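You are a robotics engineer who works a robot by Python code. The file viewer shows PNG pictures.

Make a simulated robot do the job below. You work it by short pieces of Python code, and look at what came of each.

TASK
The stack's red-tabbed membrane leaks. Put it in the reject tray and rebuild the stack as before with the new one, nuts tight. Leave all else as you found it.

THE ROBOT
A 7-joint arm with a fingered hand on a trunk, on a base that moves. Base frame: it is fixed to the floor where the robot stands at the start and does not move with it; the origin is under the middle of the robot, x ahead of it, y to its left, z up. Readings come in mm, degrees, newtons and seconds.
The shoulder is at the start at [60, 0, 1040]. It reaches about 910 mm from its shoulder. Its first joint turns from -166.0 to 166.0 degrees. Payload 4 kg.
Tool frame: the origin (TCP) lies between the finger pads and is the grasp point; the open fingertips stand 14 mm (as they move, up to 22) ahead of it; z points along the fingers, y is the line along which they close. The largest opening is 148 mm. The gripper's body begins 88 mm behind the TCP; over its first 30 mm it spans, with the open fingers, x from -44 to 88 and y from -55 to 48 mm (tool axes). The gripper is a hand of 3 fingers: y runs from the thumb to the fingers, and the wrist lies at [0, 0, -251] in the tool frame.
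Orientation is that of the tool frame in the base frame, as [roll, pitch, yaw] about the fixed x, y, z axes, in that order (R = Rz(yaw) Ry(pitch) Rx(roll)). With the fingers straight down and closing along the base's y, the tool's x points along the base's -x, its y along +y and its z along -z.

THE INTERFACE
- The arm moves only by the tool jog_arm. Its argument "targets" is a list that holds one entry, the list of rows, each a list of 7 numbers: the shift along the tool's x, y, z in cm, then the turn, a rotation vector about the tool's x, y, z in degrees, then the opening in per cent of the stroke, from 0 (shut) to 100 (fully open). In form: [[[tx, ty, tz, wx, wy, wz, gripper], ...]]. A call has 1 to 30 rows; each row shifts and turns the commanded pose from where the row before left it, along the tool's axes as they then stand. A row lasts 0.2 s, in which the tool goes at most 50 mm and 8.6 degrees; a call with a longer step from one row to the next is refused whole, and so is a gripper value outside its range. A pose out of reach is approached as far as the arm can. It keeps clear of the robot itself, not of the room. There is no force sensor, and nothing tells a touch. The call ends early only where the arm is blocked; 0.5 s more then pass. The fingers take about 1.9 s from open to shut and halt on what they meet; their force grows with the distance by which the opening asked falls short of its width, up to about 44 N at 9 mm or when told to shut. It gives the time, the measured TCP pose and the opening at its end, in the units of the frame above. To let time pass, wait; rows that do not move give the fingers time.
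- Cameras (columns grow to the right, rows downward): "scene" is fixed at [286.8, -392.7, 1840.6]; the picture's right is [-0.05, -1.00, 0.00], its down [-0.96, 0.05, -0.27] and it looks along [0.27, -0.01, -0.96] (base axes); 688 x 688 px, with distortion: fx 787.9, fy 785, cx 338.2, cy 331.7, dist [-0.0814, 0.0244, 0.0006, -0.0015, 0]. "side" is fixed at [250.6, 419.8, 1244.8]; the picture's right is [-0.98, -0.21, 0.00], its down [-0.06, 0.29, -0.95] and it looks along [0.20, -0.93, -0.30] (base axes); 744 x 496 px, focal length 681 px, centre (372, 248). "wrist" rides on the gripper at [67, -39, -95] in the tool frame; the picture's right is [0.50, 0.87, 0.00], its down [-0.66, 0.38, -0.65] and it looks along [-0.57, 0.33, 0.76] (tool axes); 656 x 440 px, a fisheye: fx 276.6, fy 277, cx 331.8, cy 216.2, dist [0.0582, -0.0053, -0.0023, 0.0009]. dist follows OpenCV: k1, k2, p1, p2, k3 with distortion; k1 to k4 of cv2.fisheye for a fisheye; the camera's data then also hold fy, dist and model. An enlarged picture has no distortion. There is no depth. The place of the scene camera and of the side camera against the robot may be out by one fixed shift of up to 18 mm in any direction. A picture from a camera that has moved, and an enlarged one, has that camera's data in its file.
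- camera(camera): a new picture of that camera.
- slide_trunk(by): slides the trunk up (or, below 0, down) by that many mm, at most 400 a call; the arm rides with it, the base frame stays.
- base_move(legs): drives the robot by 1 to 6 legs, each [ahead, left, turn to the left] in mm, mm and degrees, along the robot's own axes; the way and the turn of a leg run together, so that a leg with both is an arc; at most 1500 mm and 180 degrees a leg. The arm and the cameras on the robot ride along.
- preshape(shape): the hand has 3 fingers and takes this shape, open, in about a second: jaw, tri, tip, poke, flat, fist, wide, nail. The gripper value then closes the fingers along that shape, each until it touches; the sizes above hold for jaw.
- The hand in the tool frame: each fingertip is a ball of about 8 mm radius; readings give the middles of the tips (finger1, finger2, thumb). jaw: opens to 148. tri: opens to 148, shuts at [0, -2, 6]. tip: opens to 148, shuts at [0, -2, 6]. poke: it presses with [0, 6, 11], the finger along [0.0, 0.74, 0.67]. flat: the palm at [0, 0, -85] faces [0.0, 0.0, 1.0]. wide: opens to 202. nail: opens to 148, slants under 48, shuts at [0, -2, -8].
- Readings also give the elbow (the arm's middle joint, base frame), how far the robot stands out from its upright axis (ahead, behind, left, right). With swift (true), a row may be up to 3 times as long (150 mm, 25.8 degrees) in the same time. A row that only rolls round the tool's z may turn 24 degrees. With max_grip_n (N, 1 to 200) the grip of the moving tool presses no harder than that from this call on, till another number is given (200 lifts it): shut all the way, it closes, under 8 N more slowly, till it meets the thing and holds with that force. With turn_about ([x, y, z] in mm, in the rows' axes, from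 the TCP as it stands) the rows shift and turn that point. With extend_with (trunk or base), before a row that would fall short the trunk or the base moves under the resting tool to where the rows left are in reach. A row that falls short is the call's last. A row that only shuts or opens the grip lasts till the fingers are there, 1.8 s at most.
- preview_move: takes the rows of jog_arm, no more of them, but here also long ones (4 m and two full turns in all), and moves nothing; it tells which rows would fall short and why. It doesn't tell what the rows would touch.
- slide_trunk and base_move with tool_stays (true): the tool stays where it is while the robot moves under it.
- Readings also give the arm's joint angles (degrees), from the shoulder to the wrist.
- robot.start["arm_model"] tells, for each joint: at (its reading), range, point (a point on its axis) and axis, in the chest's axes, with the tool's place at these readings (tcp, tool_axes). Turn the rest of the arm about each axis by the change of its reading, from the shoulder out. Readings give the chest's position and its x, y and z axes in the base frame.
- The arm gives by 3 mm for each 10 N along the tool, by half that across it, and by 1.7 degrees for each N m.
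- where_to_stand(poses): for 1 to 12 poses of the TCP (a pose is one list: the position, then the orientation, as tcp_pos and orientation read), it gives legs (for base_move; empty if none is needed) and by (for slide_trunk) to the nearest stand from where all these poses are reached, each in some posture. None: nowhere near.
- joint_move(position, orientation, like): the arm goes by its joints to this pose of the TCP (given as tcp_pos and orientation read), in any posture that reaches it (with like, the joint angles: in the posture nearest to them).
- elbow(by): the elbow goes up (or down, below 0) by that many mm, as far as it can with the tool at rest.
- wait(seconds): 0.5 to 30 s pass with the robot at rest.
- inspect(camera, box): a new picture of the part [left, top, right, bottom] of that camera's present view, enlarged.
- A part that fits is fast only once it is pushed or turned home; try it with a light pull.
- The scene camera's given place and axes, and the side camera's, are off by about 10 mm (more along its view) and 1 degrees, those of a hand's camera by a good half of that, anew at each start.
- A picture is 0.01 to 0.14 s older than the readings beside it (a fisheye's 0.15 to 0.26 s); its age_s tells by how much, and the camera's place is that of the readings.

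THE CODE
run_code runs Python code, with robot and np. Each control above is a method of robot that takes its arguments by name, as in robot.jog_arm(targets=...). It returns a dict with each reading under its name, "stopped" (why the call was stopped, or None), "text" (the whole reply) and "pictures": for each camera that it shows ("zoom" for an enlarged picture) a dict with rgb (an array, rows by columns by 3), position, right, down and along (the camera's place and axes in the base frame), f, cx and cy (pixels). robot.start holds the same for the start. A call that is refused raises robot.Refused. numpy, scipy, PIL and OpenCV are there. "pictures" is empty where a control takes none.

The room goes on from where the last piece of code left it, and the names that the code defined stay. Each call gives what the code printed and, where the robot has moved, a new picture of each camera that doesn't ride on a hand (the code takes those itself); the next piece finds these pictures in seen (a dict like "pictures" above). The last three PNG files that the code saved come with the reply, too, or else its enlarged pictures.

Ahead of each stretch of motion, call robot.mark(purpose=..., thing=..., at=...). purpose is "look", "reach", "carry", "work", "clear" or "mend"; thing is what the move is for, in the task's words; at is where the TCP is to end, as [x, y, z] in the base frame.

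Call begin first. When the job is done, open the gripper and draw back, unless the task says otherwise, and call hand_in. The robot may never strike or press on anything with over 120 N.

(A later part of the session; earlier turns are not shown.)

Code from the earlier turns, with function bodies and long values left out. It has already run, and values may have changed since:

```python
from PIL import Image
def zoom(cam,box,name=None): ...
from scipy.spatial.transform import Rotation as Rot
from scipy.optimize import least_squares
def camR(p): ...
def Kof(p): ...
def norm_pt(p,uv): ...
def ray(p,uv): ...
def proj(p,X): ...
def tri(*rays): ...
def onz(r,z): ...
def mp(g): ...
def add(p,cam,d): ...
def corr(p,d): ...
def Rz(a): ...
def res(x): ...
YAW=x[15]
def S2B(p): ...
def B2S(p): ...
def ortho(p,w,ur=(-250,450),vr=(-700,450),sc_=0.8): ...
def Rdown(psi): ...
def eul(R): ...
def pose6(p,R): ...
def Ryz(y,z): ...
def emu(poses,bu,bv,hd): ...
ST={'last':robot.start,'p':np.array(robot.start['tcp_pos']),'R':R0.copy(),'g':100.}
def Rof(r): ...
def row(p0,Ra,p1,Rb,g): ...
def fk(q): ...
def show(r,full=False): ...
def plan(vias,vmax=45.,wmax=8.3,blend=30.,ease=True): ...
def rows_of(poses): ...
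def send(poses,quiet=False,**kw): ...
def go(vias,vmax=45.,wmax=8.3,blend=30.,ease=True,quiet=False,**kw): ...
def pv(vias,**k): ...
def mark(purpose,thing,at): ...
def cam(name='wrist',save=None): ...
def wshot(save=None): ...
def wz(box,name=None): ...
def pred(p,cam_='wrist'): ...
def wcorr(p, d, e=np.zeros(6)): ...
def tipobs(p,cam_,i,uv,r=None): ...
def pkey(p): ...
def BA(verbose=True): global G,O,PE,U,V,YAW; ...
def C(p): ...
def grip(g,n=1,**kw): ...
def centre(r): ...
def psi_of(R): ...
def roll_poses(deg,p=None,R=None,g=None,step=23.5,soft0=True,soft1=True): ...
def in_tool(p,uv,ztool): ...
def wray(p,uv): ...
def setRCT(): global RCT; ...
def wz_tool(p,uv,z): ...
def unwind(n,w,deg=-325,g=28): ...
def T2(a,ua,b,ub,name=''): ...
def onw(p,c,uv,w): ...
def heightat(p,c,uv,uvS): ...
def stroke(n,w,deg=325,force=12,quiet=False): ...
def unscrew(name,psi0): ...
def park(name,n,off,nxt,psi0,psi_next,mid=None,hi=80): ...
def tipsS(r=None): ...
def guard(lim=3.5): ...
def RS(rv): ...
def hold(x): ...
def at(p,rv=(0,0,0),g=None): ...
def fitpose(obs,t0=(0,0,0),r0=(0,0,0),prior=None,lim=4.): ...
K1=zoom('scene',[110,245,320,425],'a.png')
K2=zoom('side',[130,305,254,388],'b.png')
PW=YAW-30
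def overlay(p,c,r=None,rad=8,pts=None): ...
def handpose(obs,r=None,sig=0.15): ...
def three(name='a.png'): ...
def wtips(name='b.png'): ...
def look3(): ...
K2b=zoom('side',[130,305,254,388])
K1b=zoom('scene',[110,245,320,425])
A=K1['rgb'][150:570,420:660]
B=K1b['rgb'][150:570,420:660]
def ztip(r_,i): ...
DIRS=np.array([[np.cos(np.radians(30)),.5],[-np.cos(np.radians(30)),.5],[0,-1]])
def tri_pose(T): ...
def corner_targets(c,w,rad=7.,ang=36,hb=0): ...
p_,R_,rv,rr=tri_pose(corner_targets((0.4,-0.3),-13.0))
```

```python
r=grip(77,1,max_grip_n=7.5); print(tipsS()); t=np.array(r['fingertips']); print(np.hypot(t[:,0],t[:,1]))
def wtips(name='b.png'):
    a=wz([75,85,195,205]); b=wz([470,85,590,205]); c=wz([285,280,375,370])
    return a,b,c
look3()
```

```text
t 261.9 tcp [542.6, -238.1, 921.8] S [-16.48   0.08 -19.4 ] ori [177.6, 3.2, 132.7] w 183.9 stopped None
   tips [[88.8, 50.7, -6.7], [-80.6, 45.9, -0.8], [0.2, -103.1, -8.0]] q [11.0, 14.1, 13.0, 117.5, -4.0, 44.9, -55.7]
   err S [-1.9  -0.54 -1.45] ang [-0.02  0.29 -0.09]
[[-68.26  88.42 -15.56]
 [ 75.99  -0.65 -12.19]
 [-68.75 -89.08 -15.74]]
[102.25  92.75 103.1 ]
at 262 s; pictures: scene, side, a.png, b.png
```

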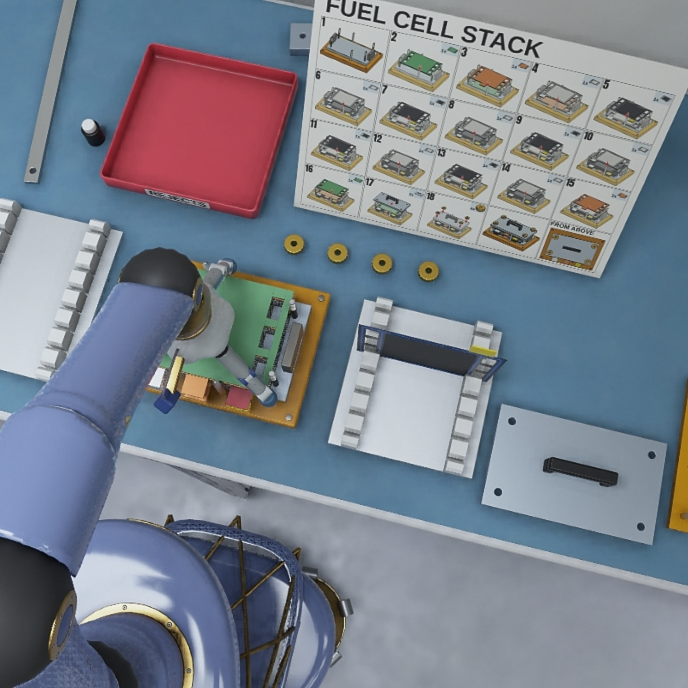

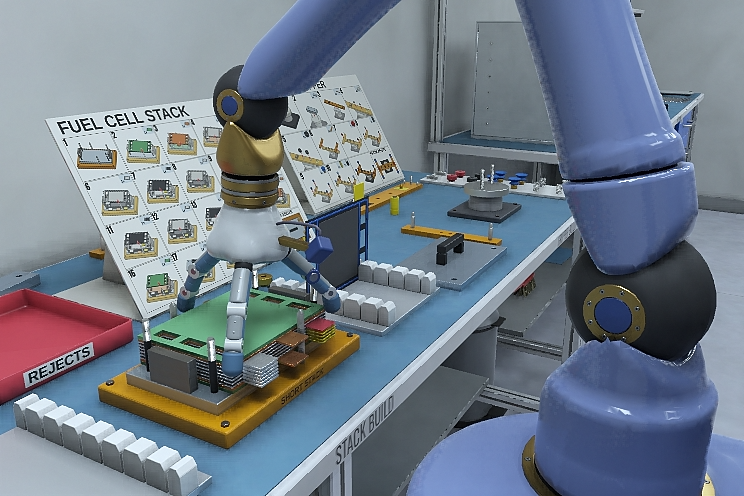

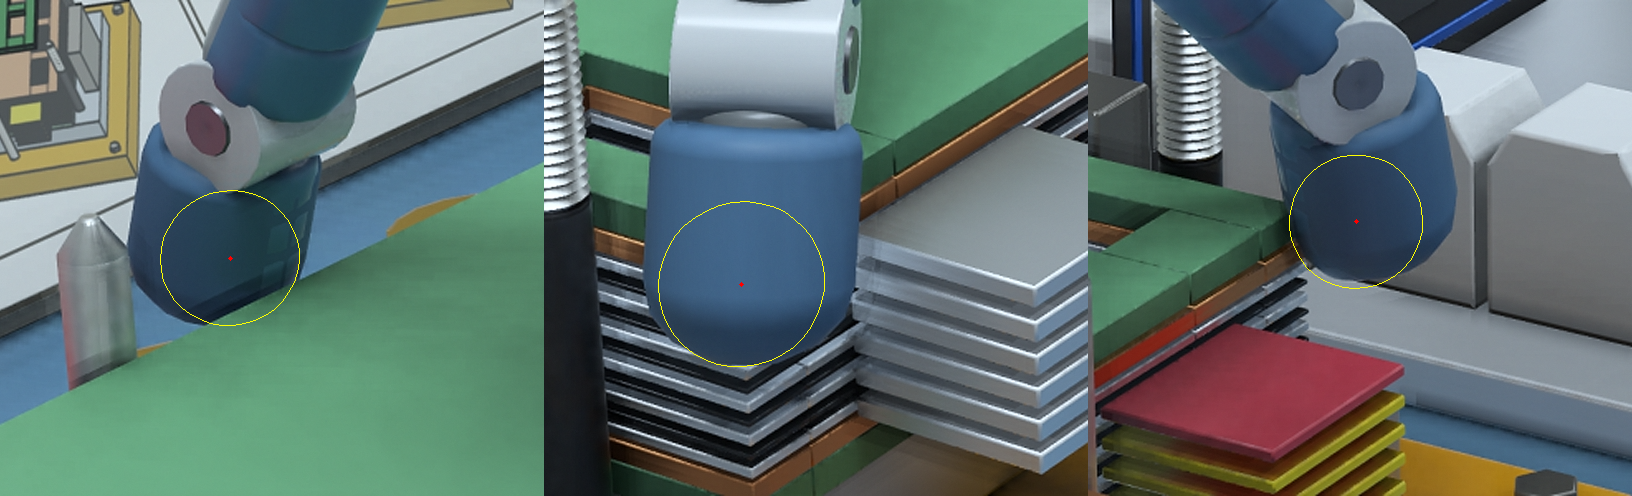

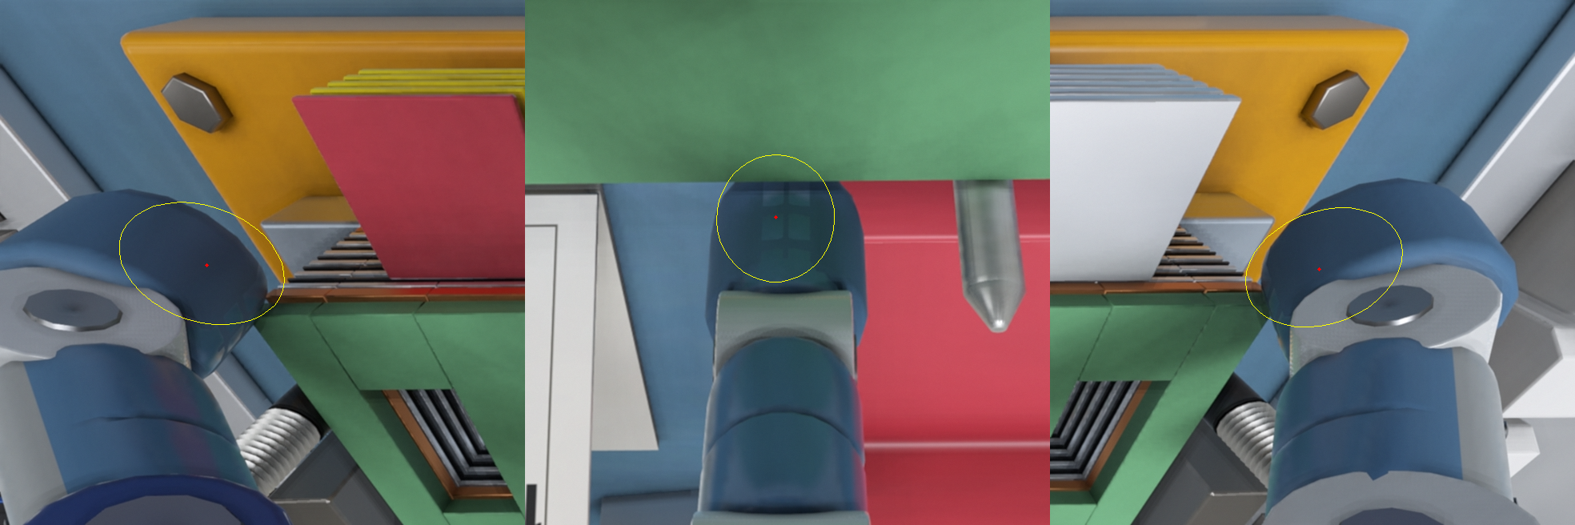

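```python
r=robot.wait(seconds=0.6); ST['last']=r; show(r); print(tipsS()); t=np.array(r['fingertips']); print(np.hypot(t[:,0],t[:,1]))
look3()
```

```text
t 262.5 tcp [541.3, -237.8, 923.8] S [-17.81  -0.02 -17.4 ] ori [177.8, 3.2, 132.5] w 182.2 stopped None
   tips [[87.8, 49.5, -5.6], [-77.5, 45.7, -0.6], [0.2, -100.0, -6.2]] q [10.9, 14.0, 12.9, 117.4, -4.1, 45.1, -55.4]
[[-68.93  86.99 -14.82]
 [ 71.91   0.33 -10.73]
 [-68.72 -86.28 -15.06]]
[100.79  89.97 100.  ]
at 263 s; pictures: scene, side, a.png, b.png
```

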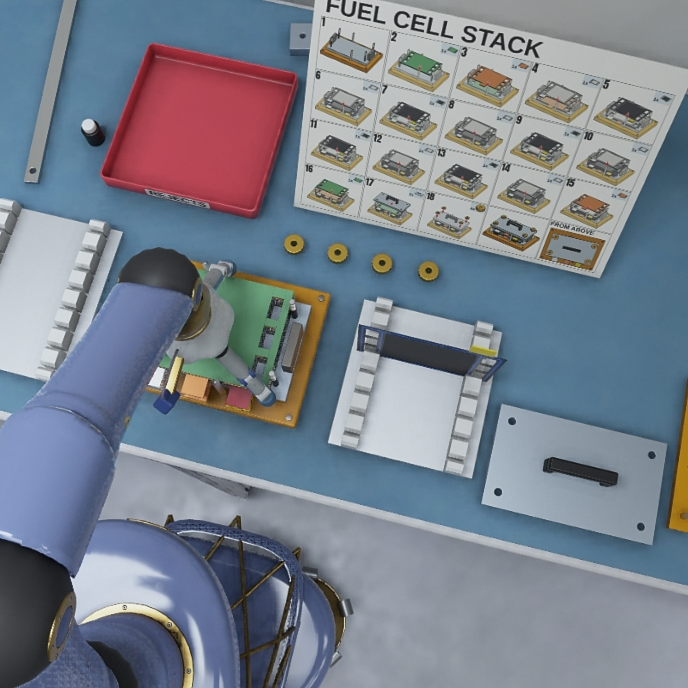

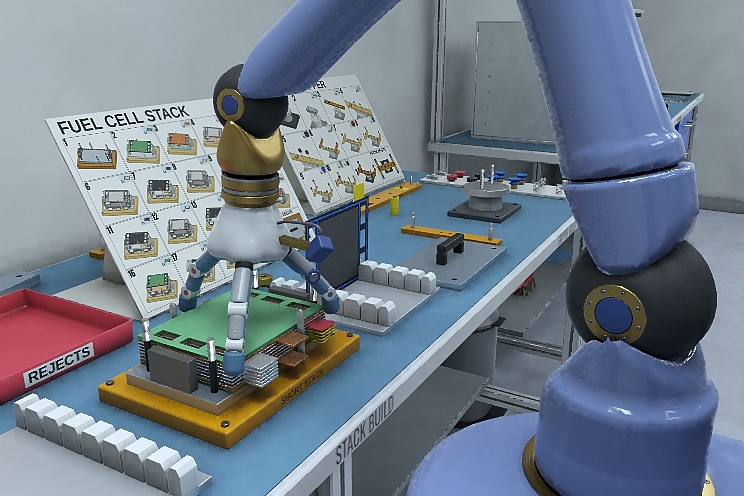

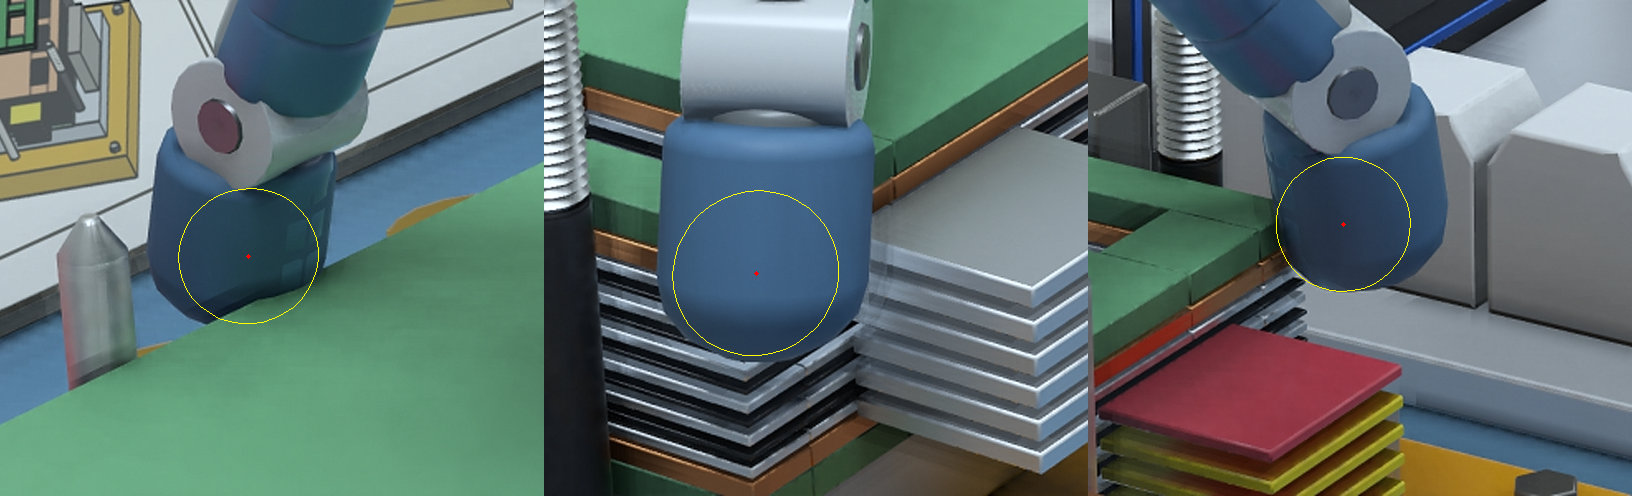

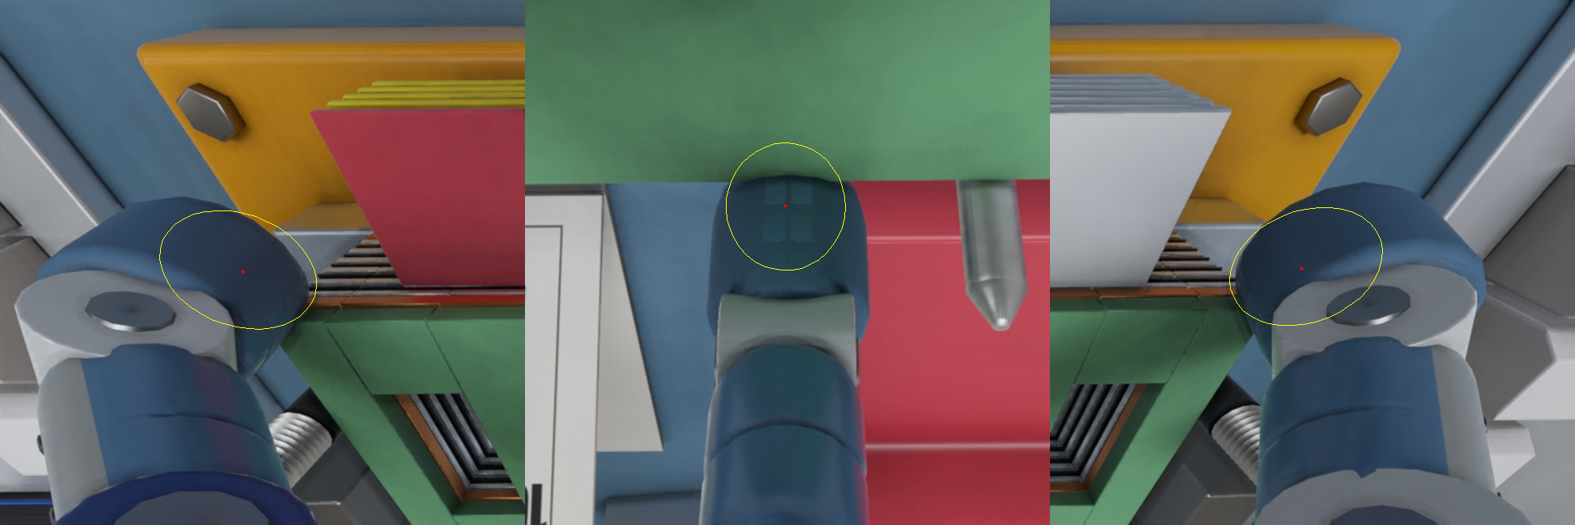

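```python
mark('carry','green insulator plate (to the empty rack)',S2B([-68,260,-45]))
go([(ST['p']+[0,0,7],None,None)],vmax=3); print(tipsS())
look3()
zoom('side',[130,275,340,415],'c.png')
```

```text
t 263.8 tcp [541.8, -236.5, 928.1] S [-17.72   1.37 -13.1 ] ori [177.5, 3.5, 132.4] w 181.6 stopped None
   tips [[85.8, 50.2, -6.6], [-75.9, 43.4, 0.8], [-0.8, -98.4, -4.9]] q [11.0, 13.2, 13.1, 117.4, -3.7, 45.6, -55.6]
   err S [-3.13  0.75 -2.15] ang [-0.09 -0.02 -0.39]
[[-66.73  88.04  -9.57]
 [ 69.52   0.41  -7.38]
 [-67.   -83.94 -12.45]]
at 264 s; pictures: scene, side, a.png, b.png, c.png
```

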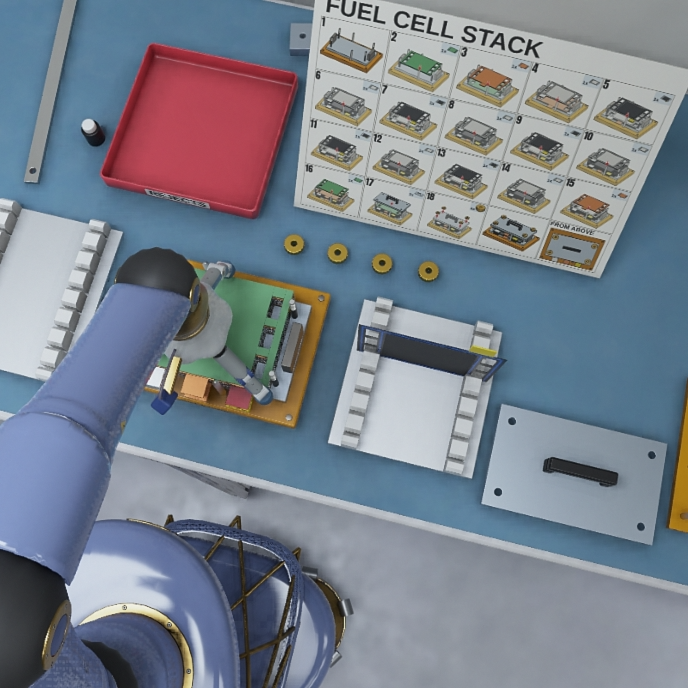

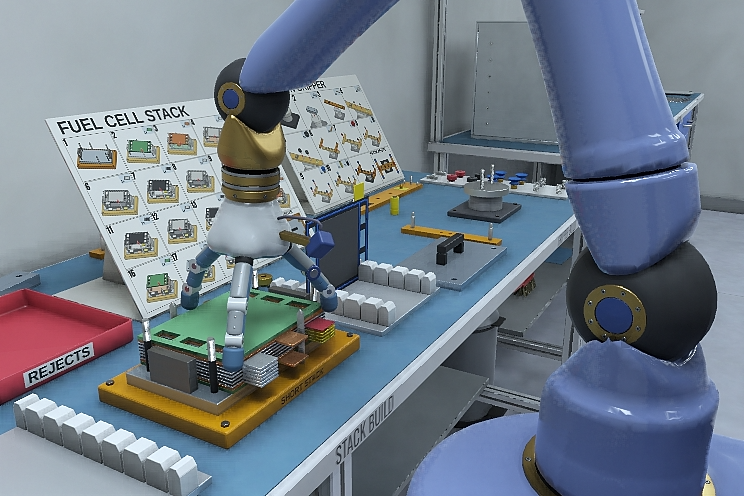

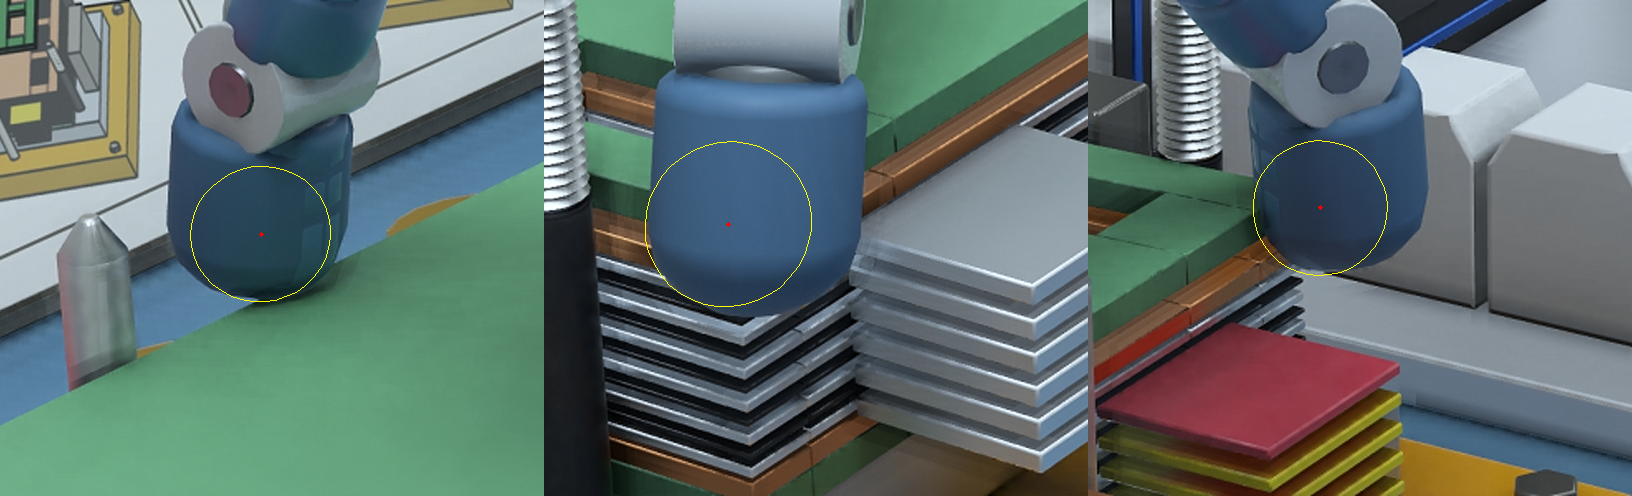

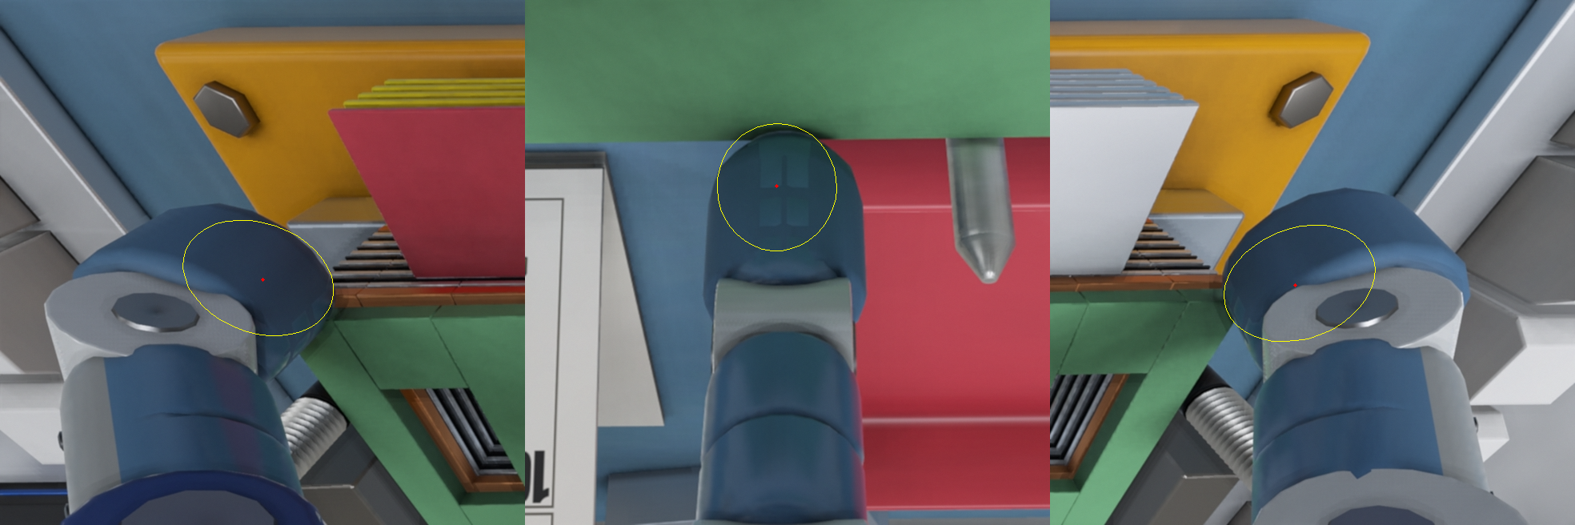

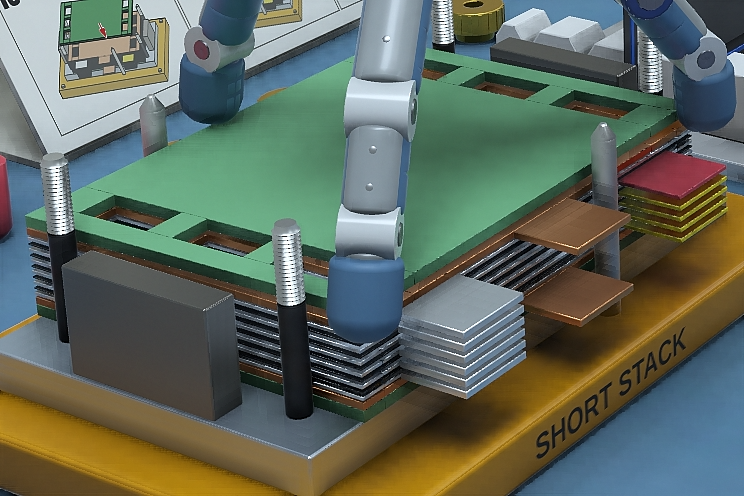

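```python
mark('mend','green insulator plate (back tip slid; regrip)',S2B([-12,0,-19]))
go([(ST['p']-[0,0,4],None,None)],vmax=4,quiet=True)
grip(100,1,quiet=True)
p_,R_,rv,rr=tri_pose(corner_targets((0.6,-0.3),-12.5,rad=7,ang=14,hb=-2.5)); print(p_,rv,rr)
BIAS=np.array([-1.2,-0.7,-1.2])
go([(C(p_),R_,None)],vmax=4,wmax=3); guard(); print(tipsS())
look3()
Y1=wz([130,95,230,195]); Y2=wz([440,95,540,195]); Y3=wz([180,225,480,345])
Image.fromarray(np.hstack([Y1['rgb'],Y3['rgb'],Y2['rgb']])).save('c.png')
```

```text
[-12.28  -0.29 -18.84] [ 0.44 -4.12 -0.  ] [105.7   84.54 105.58]
t 266.6 tcp [546.8, -239.6, 921.1] S [-12.03  -0.12 -20.1 ] ori [177.6, 3.3, 132.7] w 201.7 stopped None
   tips [[95.2, 55.0, -12.1], [-95.9, 54.5, -12.0], [-1.3, -108.9, -13.9]] q [10.9, 14.7, 12.9, 116.6, -4.2, 45.0, -55.6]
   err S [-0.95 -0.53 -2.46] ang [-0.01  0.06 -0.09]
[[-67.57  95.12 -11.21]
 [ 97.15  -1.16  -0.33]
 [-66.32 -95.08 -10.72]]
at 267 s; pictures: scene, side, a.png, b.png, c.png
```

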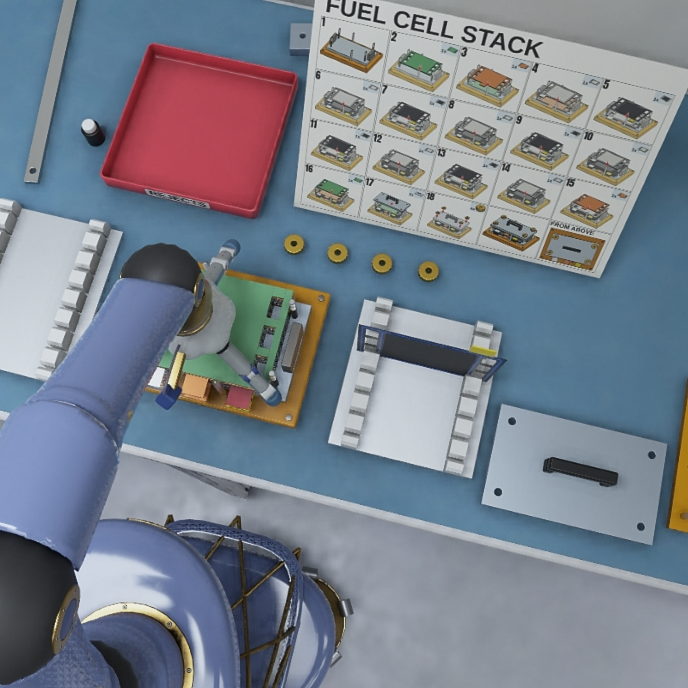

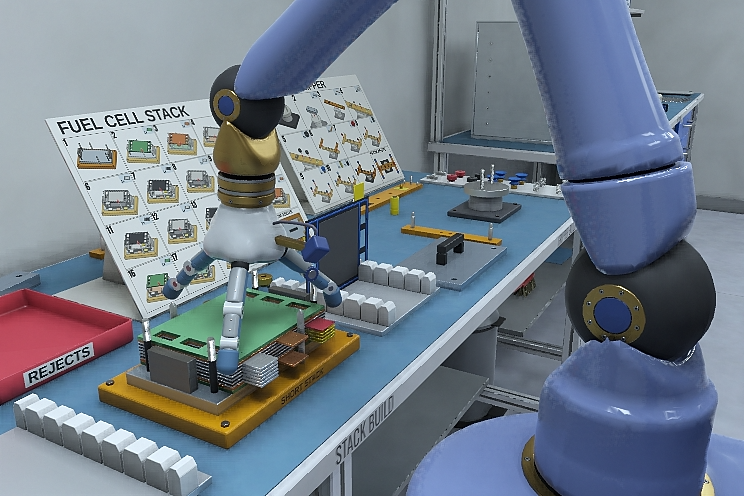

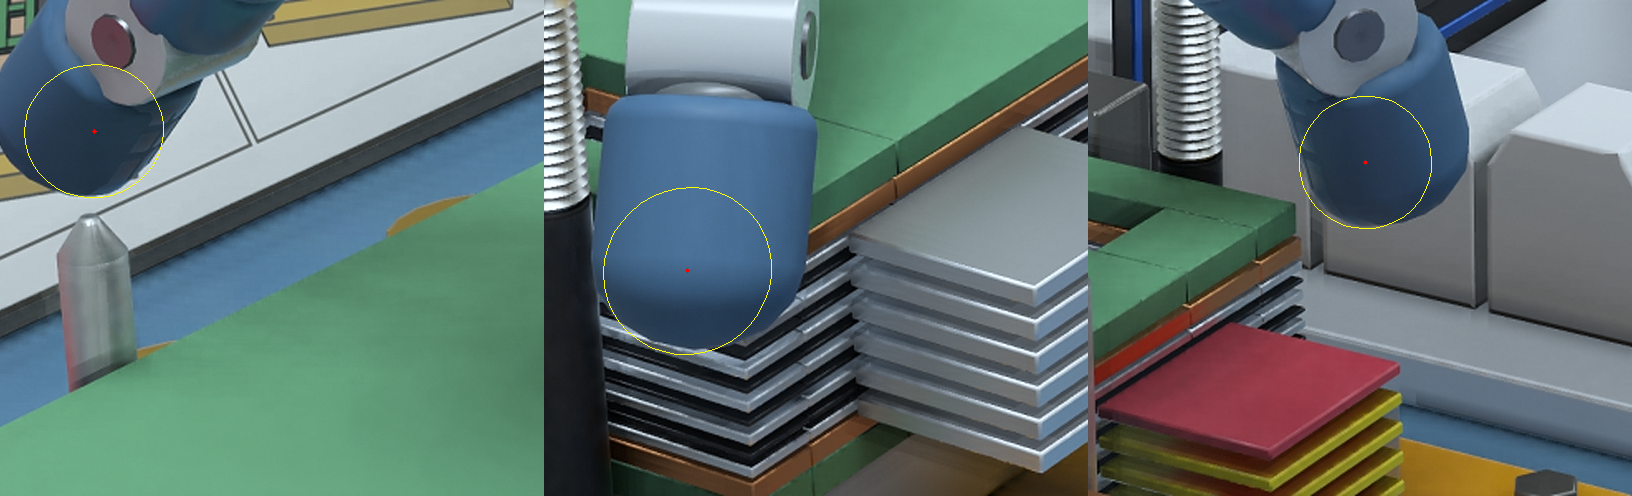

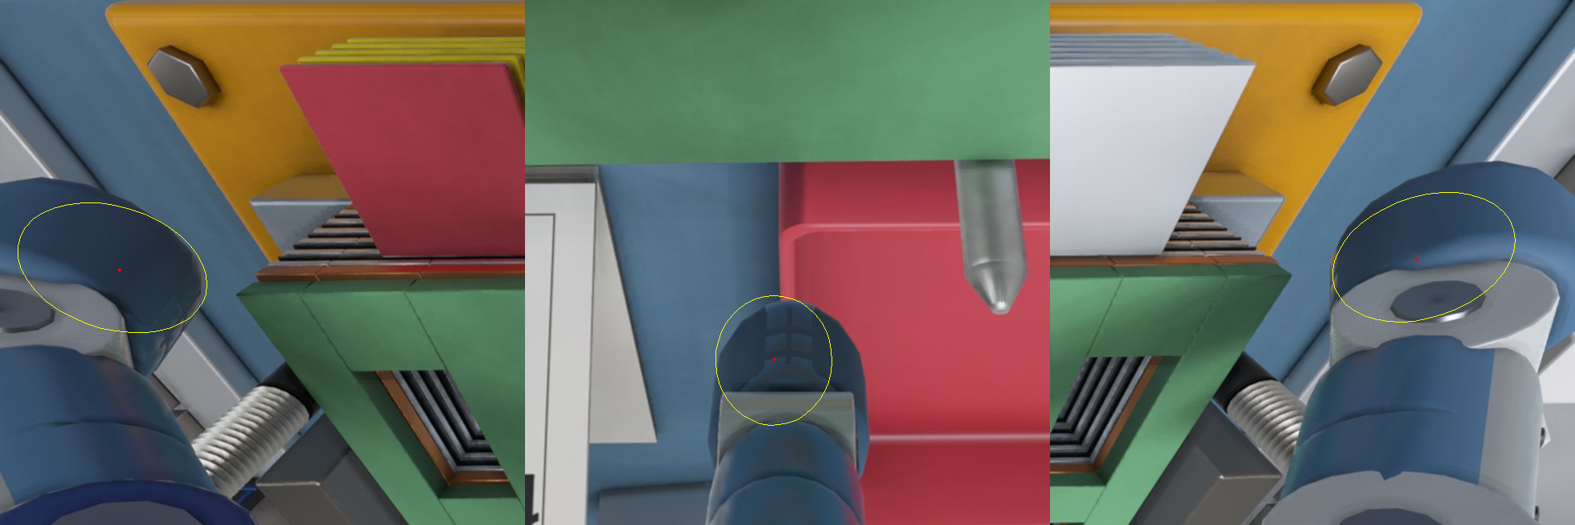

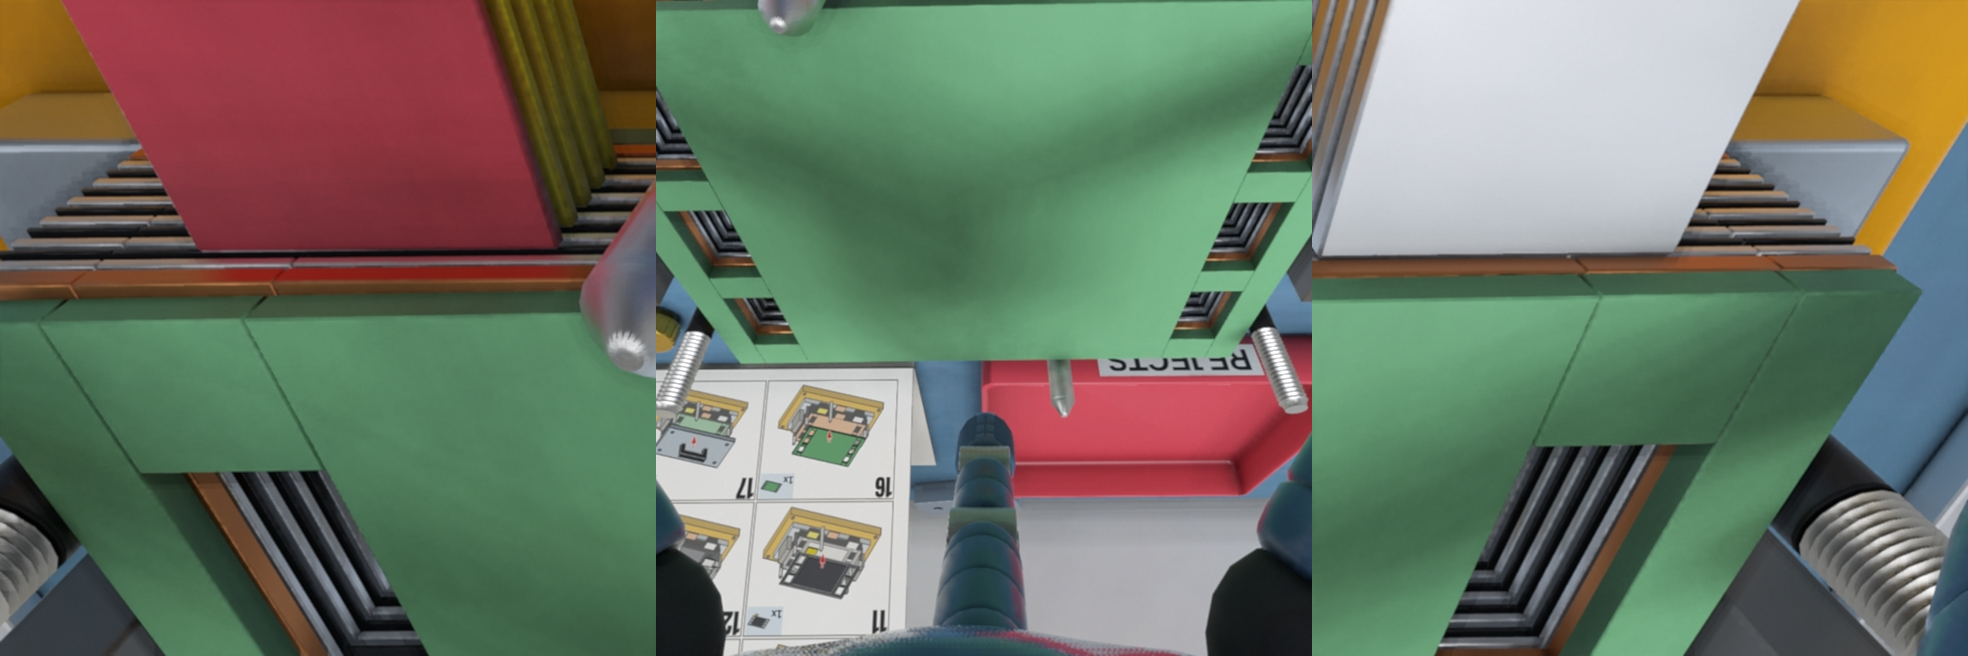

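```python
r=grip(72,5,max_grip_n=7.5); print(tipsS()); t=np.array(r['fingertips']); print(np.hypot(t[:,0],t[:,1]))
look3()
```

```text
t 268.0 tcp [547.0, -239.4, 923.0] S [-11.9    0.13 -18.2 ] ori [177.6, 3.2, 132.7] w 180.0 stopped None
   tips [[90.1, 52.9, -8.3], [-73.5, 42.0, 3.1], [0.2, -104.2, -10.4]] q [10.9, 14.7, 12.9, 116.5, -4.1, 45.3, -55.7]
   err S [-0.82 -0.28 -0.56] ang [ 0.04  0.15 -0.09]
[[-63.81  91.02 -12.74]
 [ 72.77  -0.38 -15.44]
 [-64.88 -89.99 -12.2 ]]
[104.48  84.65 104.2 ]
at 268 s; pictures: scene, side, a.png, b.png
```

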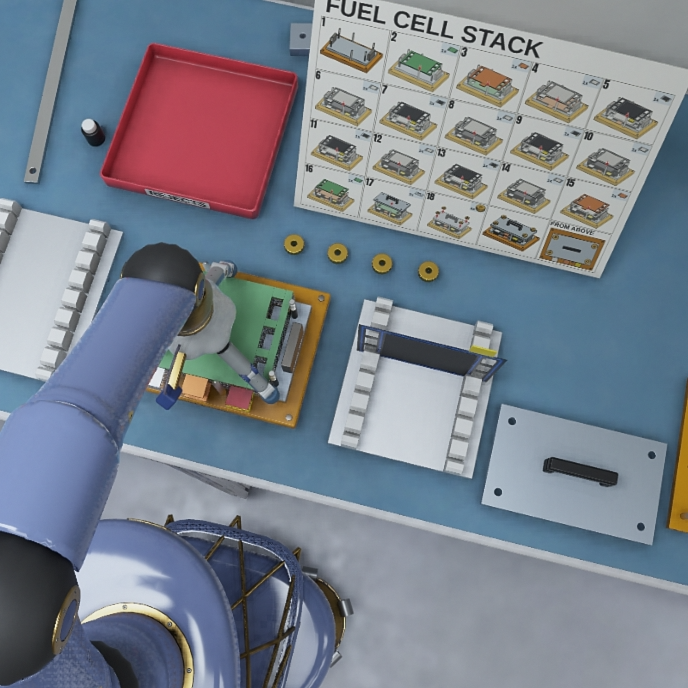

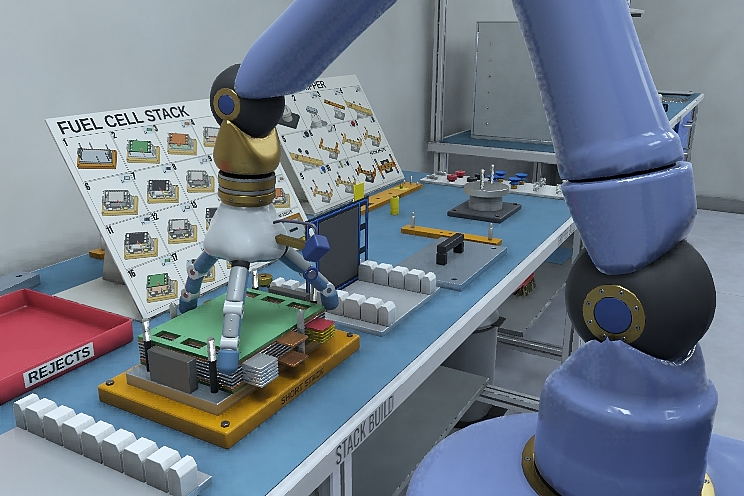

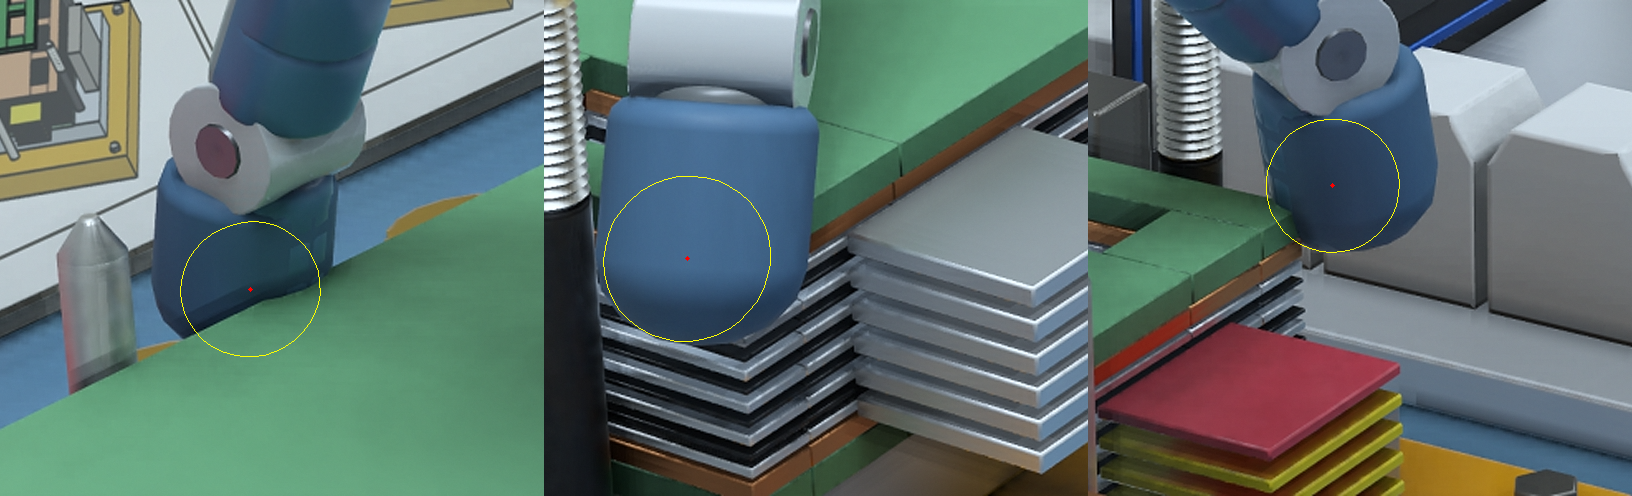

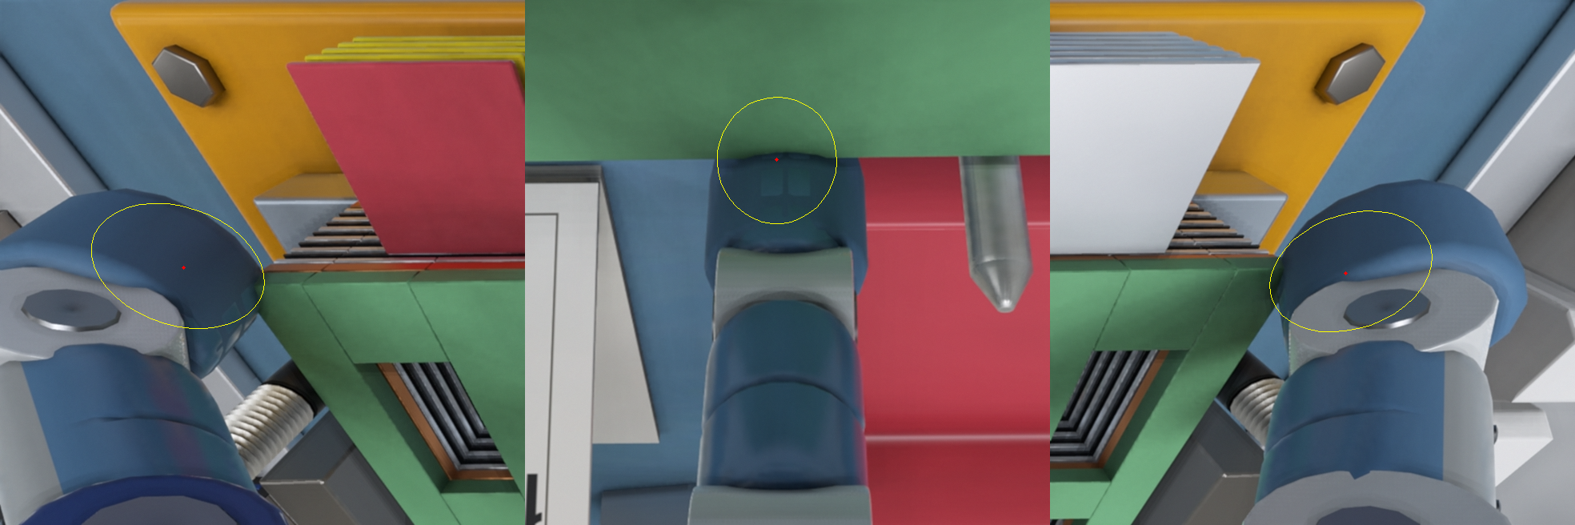

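```python
mark('carry','green insulator plate (to the empty rack)',S2B([-64,260,-45]))
go([(ST['p']+[0,0,8],None,None)],vmax=3); print(tipsS())
look3()
zoom('side',[130,275,340,415],'c.png')
```

```text
t 269.5 tcp [547.9, -240.3, 931.0] S [-10.77  -0.46 -10.2 ] ori [177.9, 3.0, 132.8] w 171.8 stopped None
   tips [[85.2, 49.0, -4.7], [-71.8, 41.8, 4.9], [0.0, -97.5, -4.9]] q [11.0, 14.0, 13.0, 115.5, -4.0, 47.3, -55.9]
   err S [ 0.31 -0.87 -0.56] ang [-0.12  0.47 -0.  ]
[[-60.27  84.56  -8.18]
 [ 72.45  -0.15  -9.81]
 [-59.72 -84.91  -8.88]]
at 269 s; pictures: scene, side, a.png, b.png, c.png
```

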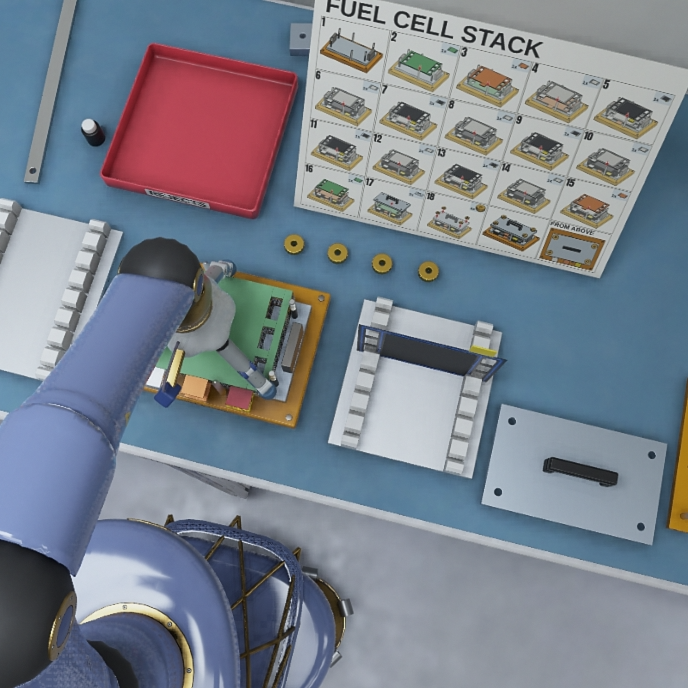

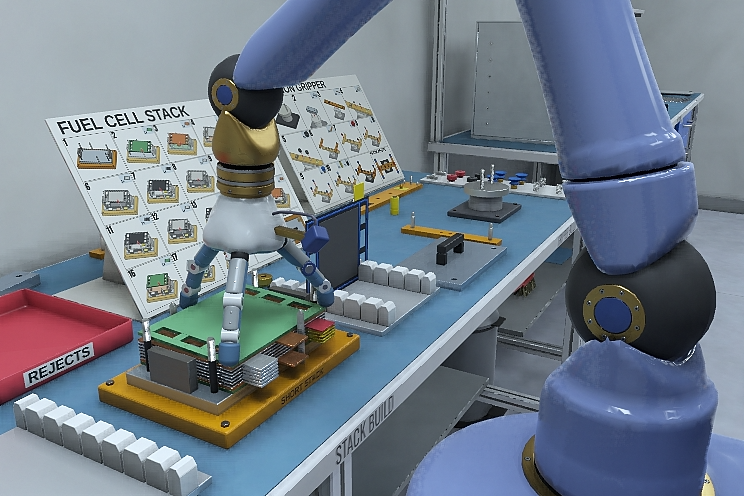

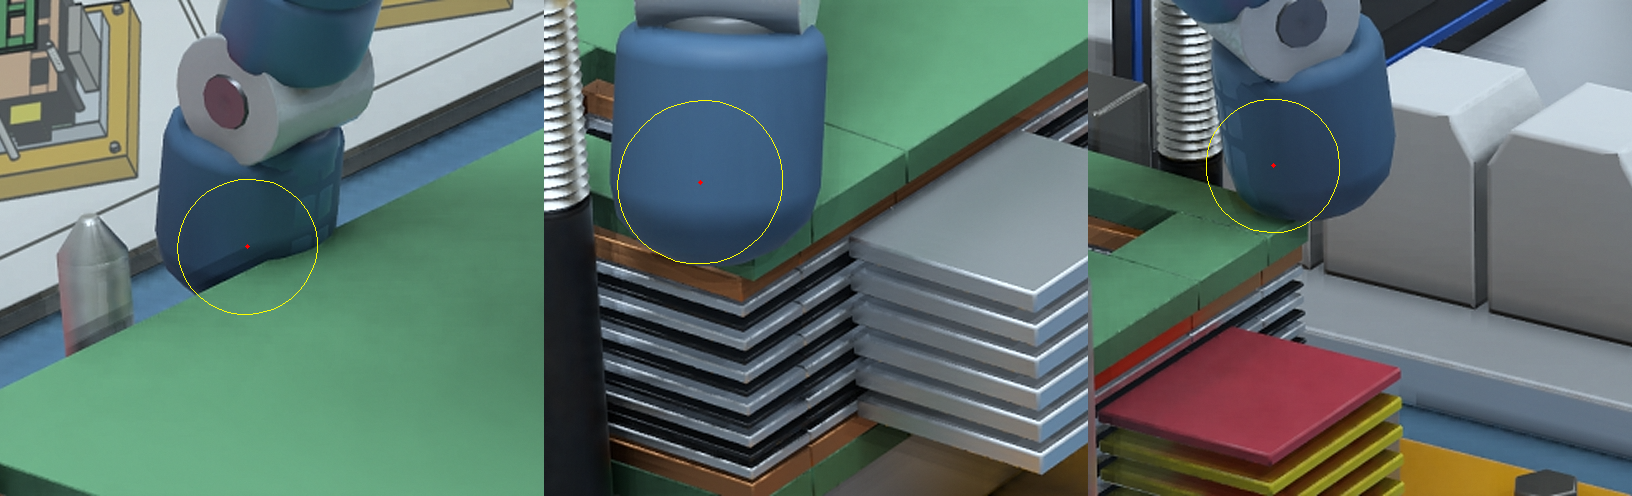

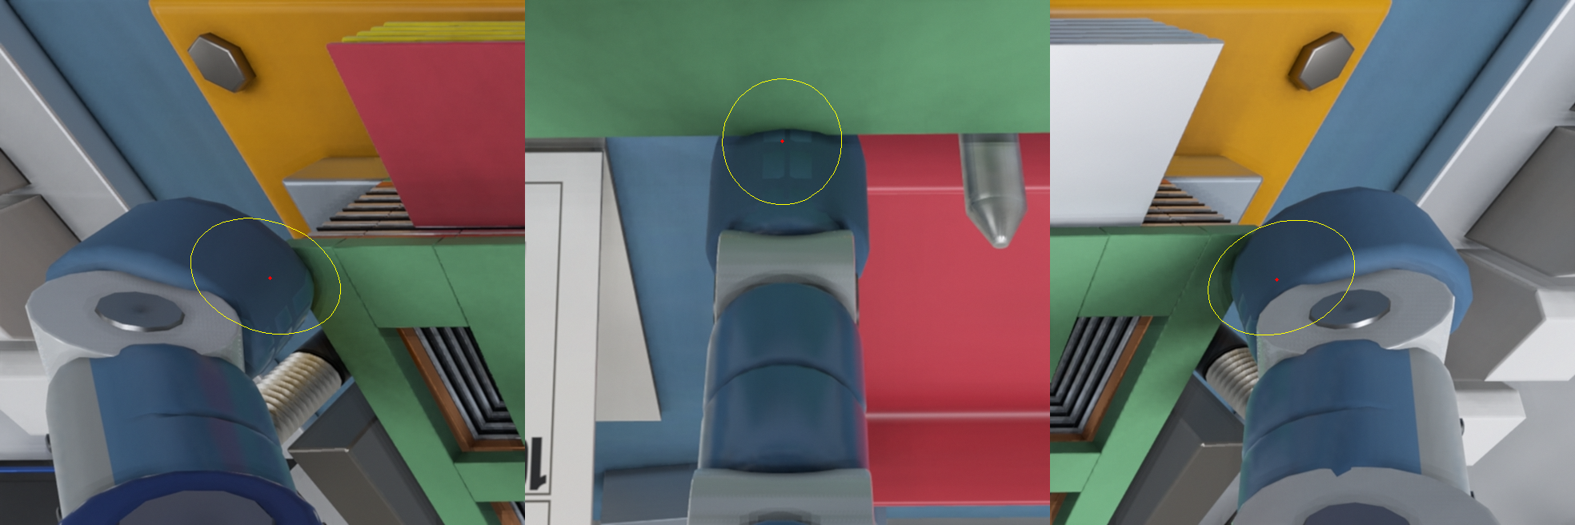

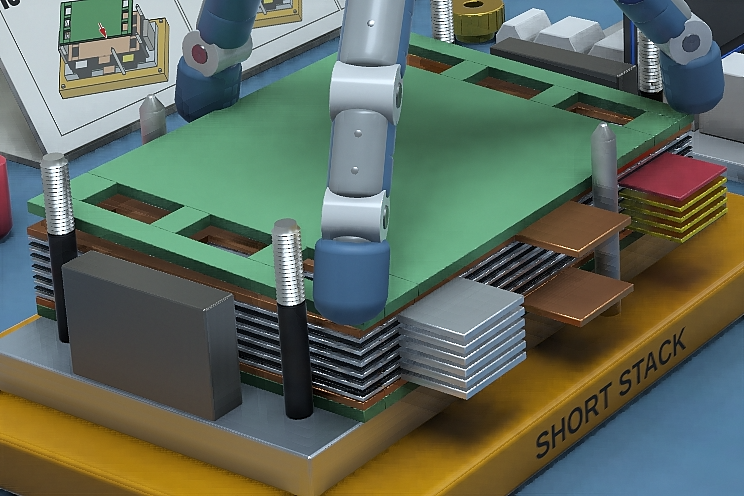

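```python
def two_pose(T1,T2_,tilt=10):
    T1=np.array(T1,float);T2_=np.array(T2_,float); x=T1-T2_; L=np.linalg.norm(x); x/=L; r_=L/np.sqrt(3)
    y0=np.cross([0,0,-1.],x); y0/=np.linalg.norm(y0); z0=np.cross(x,y0); a=np.radians(tilt)
    y=y0*np.cos(a)+z0*np.sin(a); z=np.cross(x,y); R=np.c_[x,y,z]
    return (T1+T2_)/2-0.5*r_*y-ztip(r_,0)*z, Rz(YAW)@R, r_
p_,R_,r_=two_pose((-72.6,28.5,-14),(72.6,-19,-14)); print(p_,eul(R_),r_)
for rr_ in (96,r_,80,70):
    print(rr_,[np.round(p_+Rz(YAW).T@R_@np.r_[DIRS[i]*rr_,ztip(rr_,i)],1) for i in range(3)])
mark('mend','green insulator plate (front tips slid; pinch across the middle)',S2B(p_))
go([(ST['p']-[0,0,6],None,None)],vmax=4,quiet=True)
grip(100,1,quiet=True)
pc=B2S(ST['p'])
v=[(S2B(pc+[0,0,38]),None,None),(C(p_+[0,0,42]),R_,None),(C(p_+[0,0,14]),R_,None)]
print(pv(v))
ps=plan(v,vmax=20,blend=12); ps=[(a,b,100 if i<4 else 88) for i,(a,b,c) in enumerate(ps)]
send(ps); print(tipsS())
wshot('a.png'); zoom('side',[130,245,340,385],'b.png')
```

```text
[-13.46 -36.4   -5.55] [-170.0, 1.2722218725854067e-14, 144.74286965071133] 88.20296669235867
96 [array([-77.6,  34.8, -11.2]), array([ 80.4, -16.9, -11.2]), array([ -42.7, -125.8,   13.8])]
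88.20296669235867 [array([-72.6,  28.5, -14. ]), array([ 72.6, -19. , -14. ]), array([ -40.5, -119.1,    9. ])]
80 [array([-67.3,  21.9, -16.4]), array([ 64.4, -21.2, -16.4]), array([ -38.2, -111.9,    4.4])]
70 [array([-60.6,  14.6, -15.6]), array([ 54.7, -23.1, -15.6]), array([ -35.1, -102.6,    2.7])]
every row is in reach
fingertips at the last pose, as now bent (base frame): [[490.0, -172.0, 952.0], [646.0, -283.0, 952.0], [475.0, -360.0, 982.0]]
t 273.4 tcp [535.7, -274.4, 948.9] S [-12.38 -36.64   7.7 ] ori [-169.8, 0.3, 144.9] w 178.6 stopped None
   tips [[85.1, 49.0, -3.5], [-84.4, 48.7, -3.8], [0.5, -96.3, -3.8]] q [8.9, 16.9, 12.4, 108.4, -15.3, 59.4, -60.6]
   err S [-0.12 -0.95 -1.96] ang [-0.28 -0.22  0.16]
[[ -78.24   36.05    2.02]
 [  82.92  -16.44    3.25]
 [ -41.97 -125.98   28.49]]
at 273 s; pictures: scene, side, a.png, b.png
```

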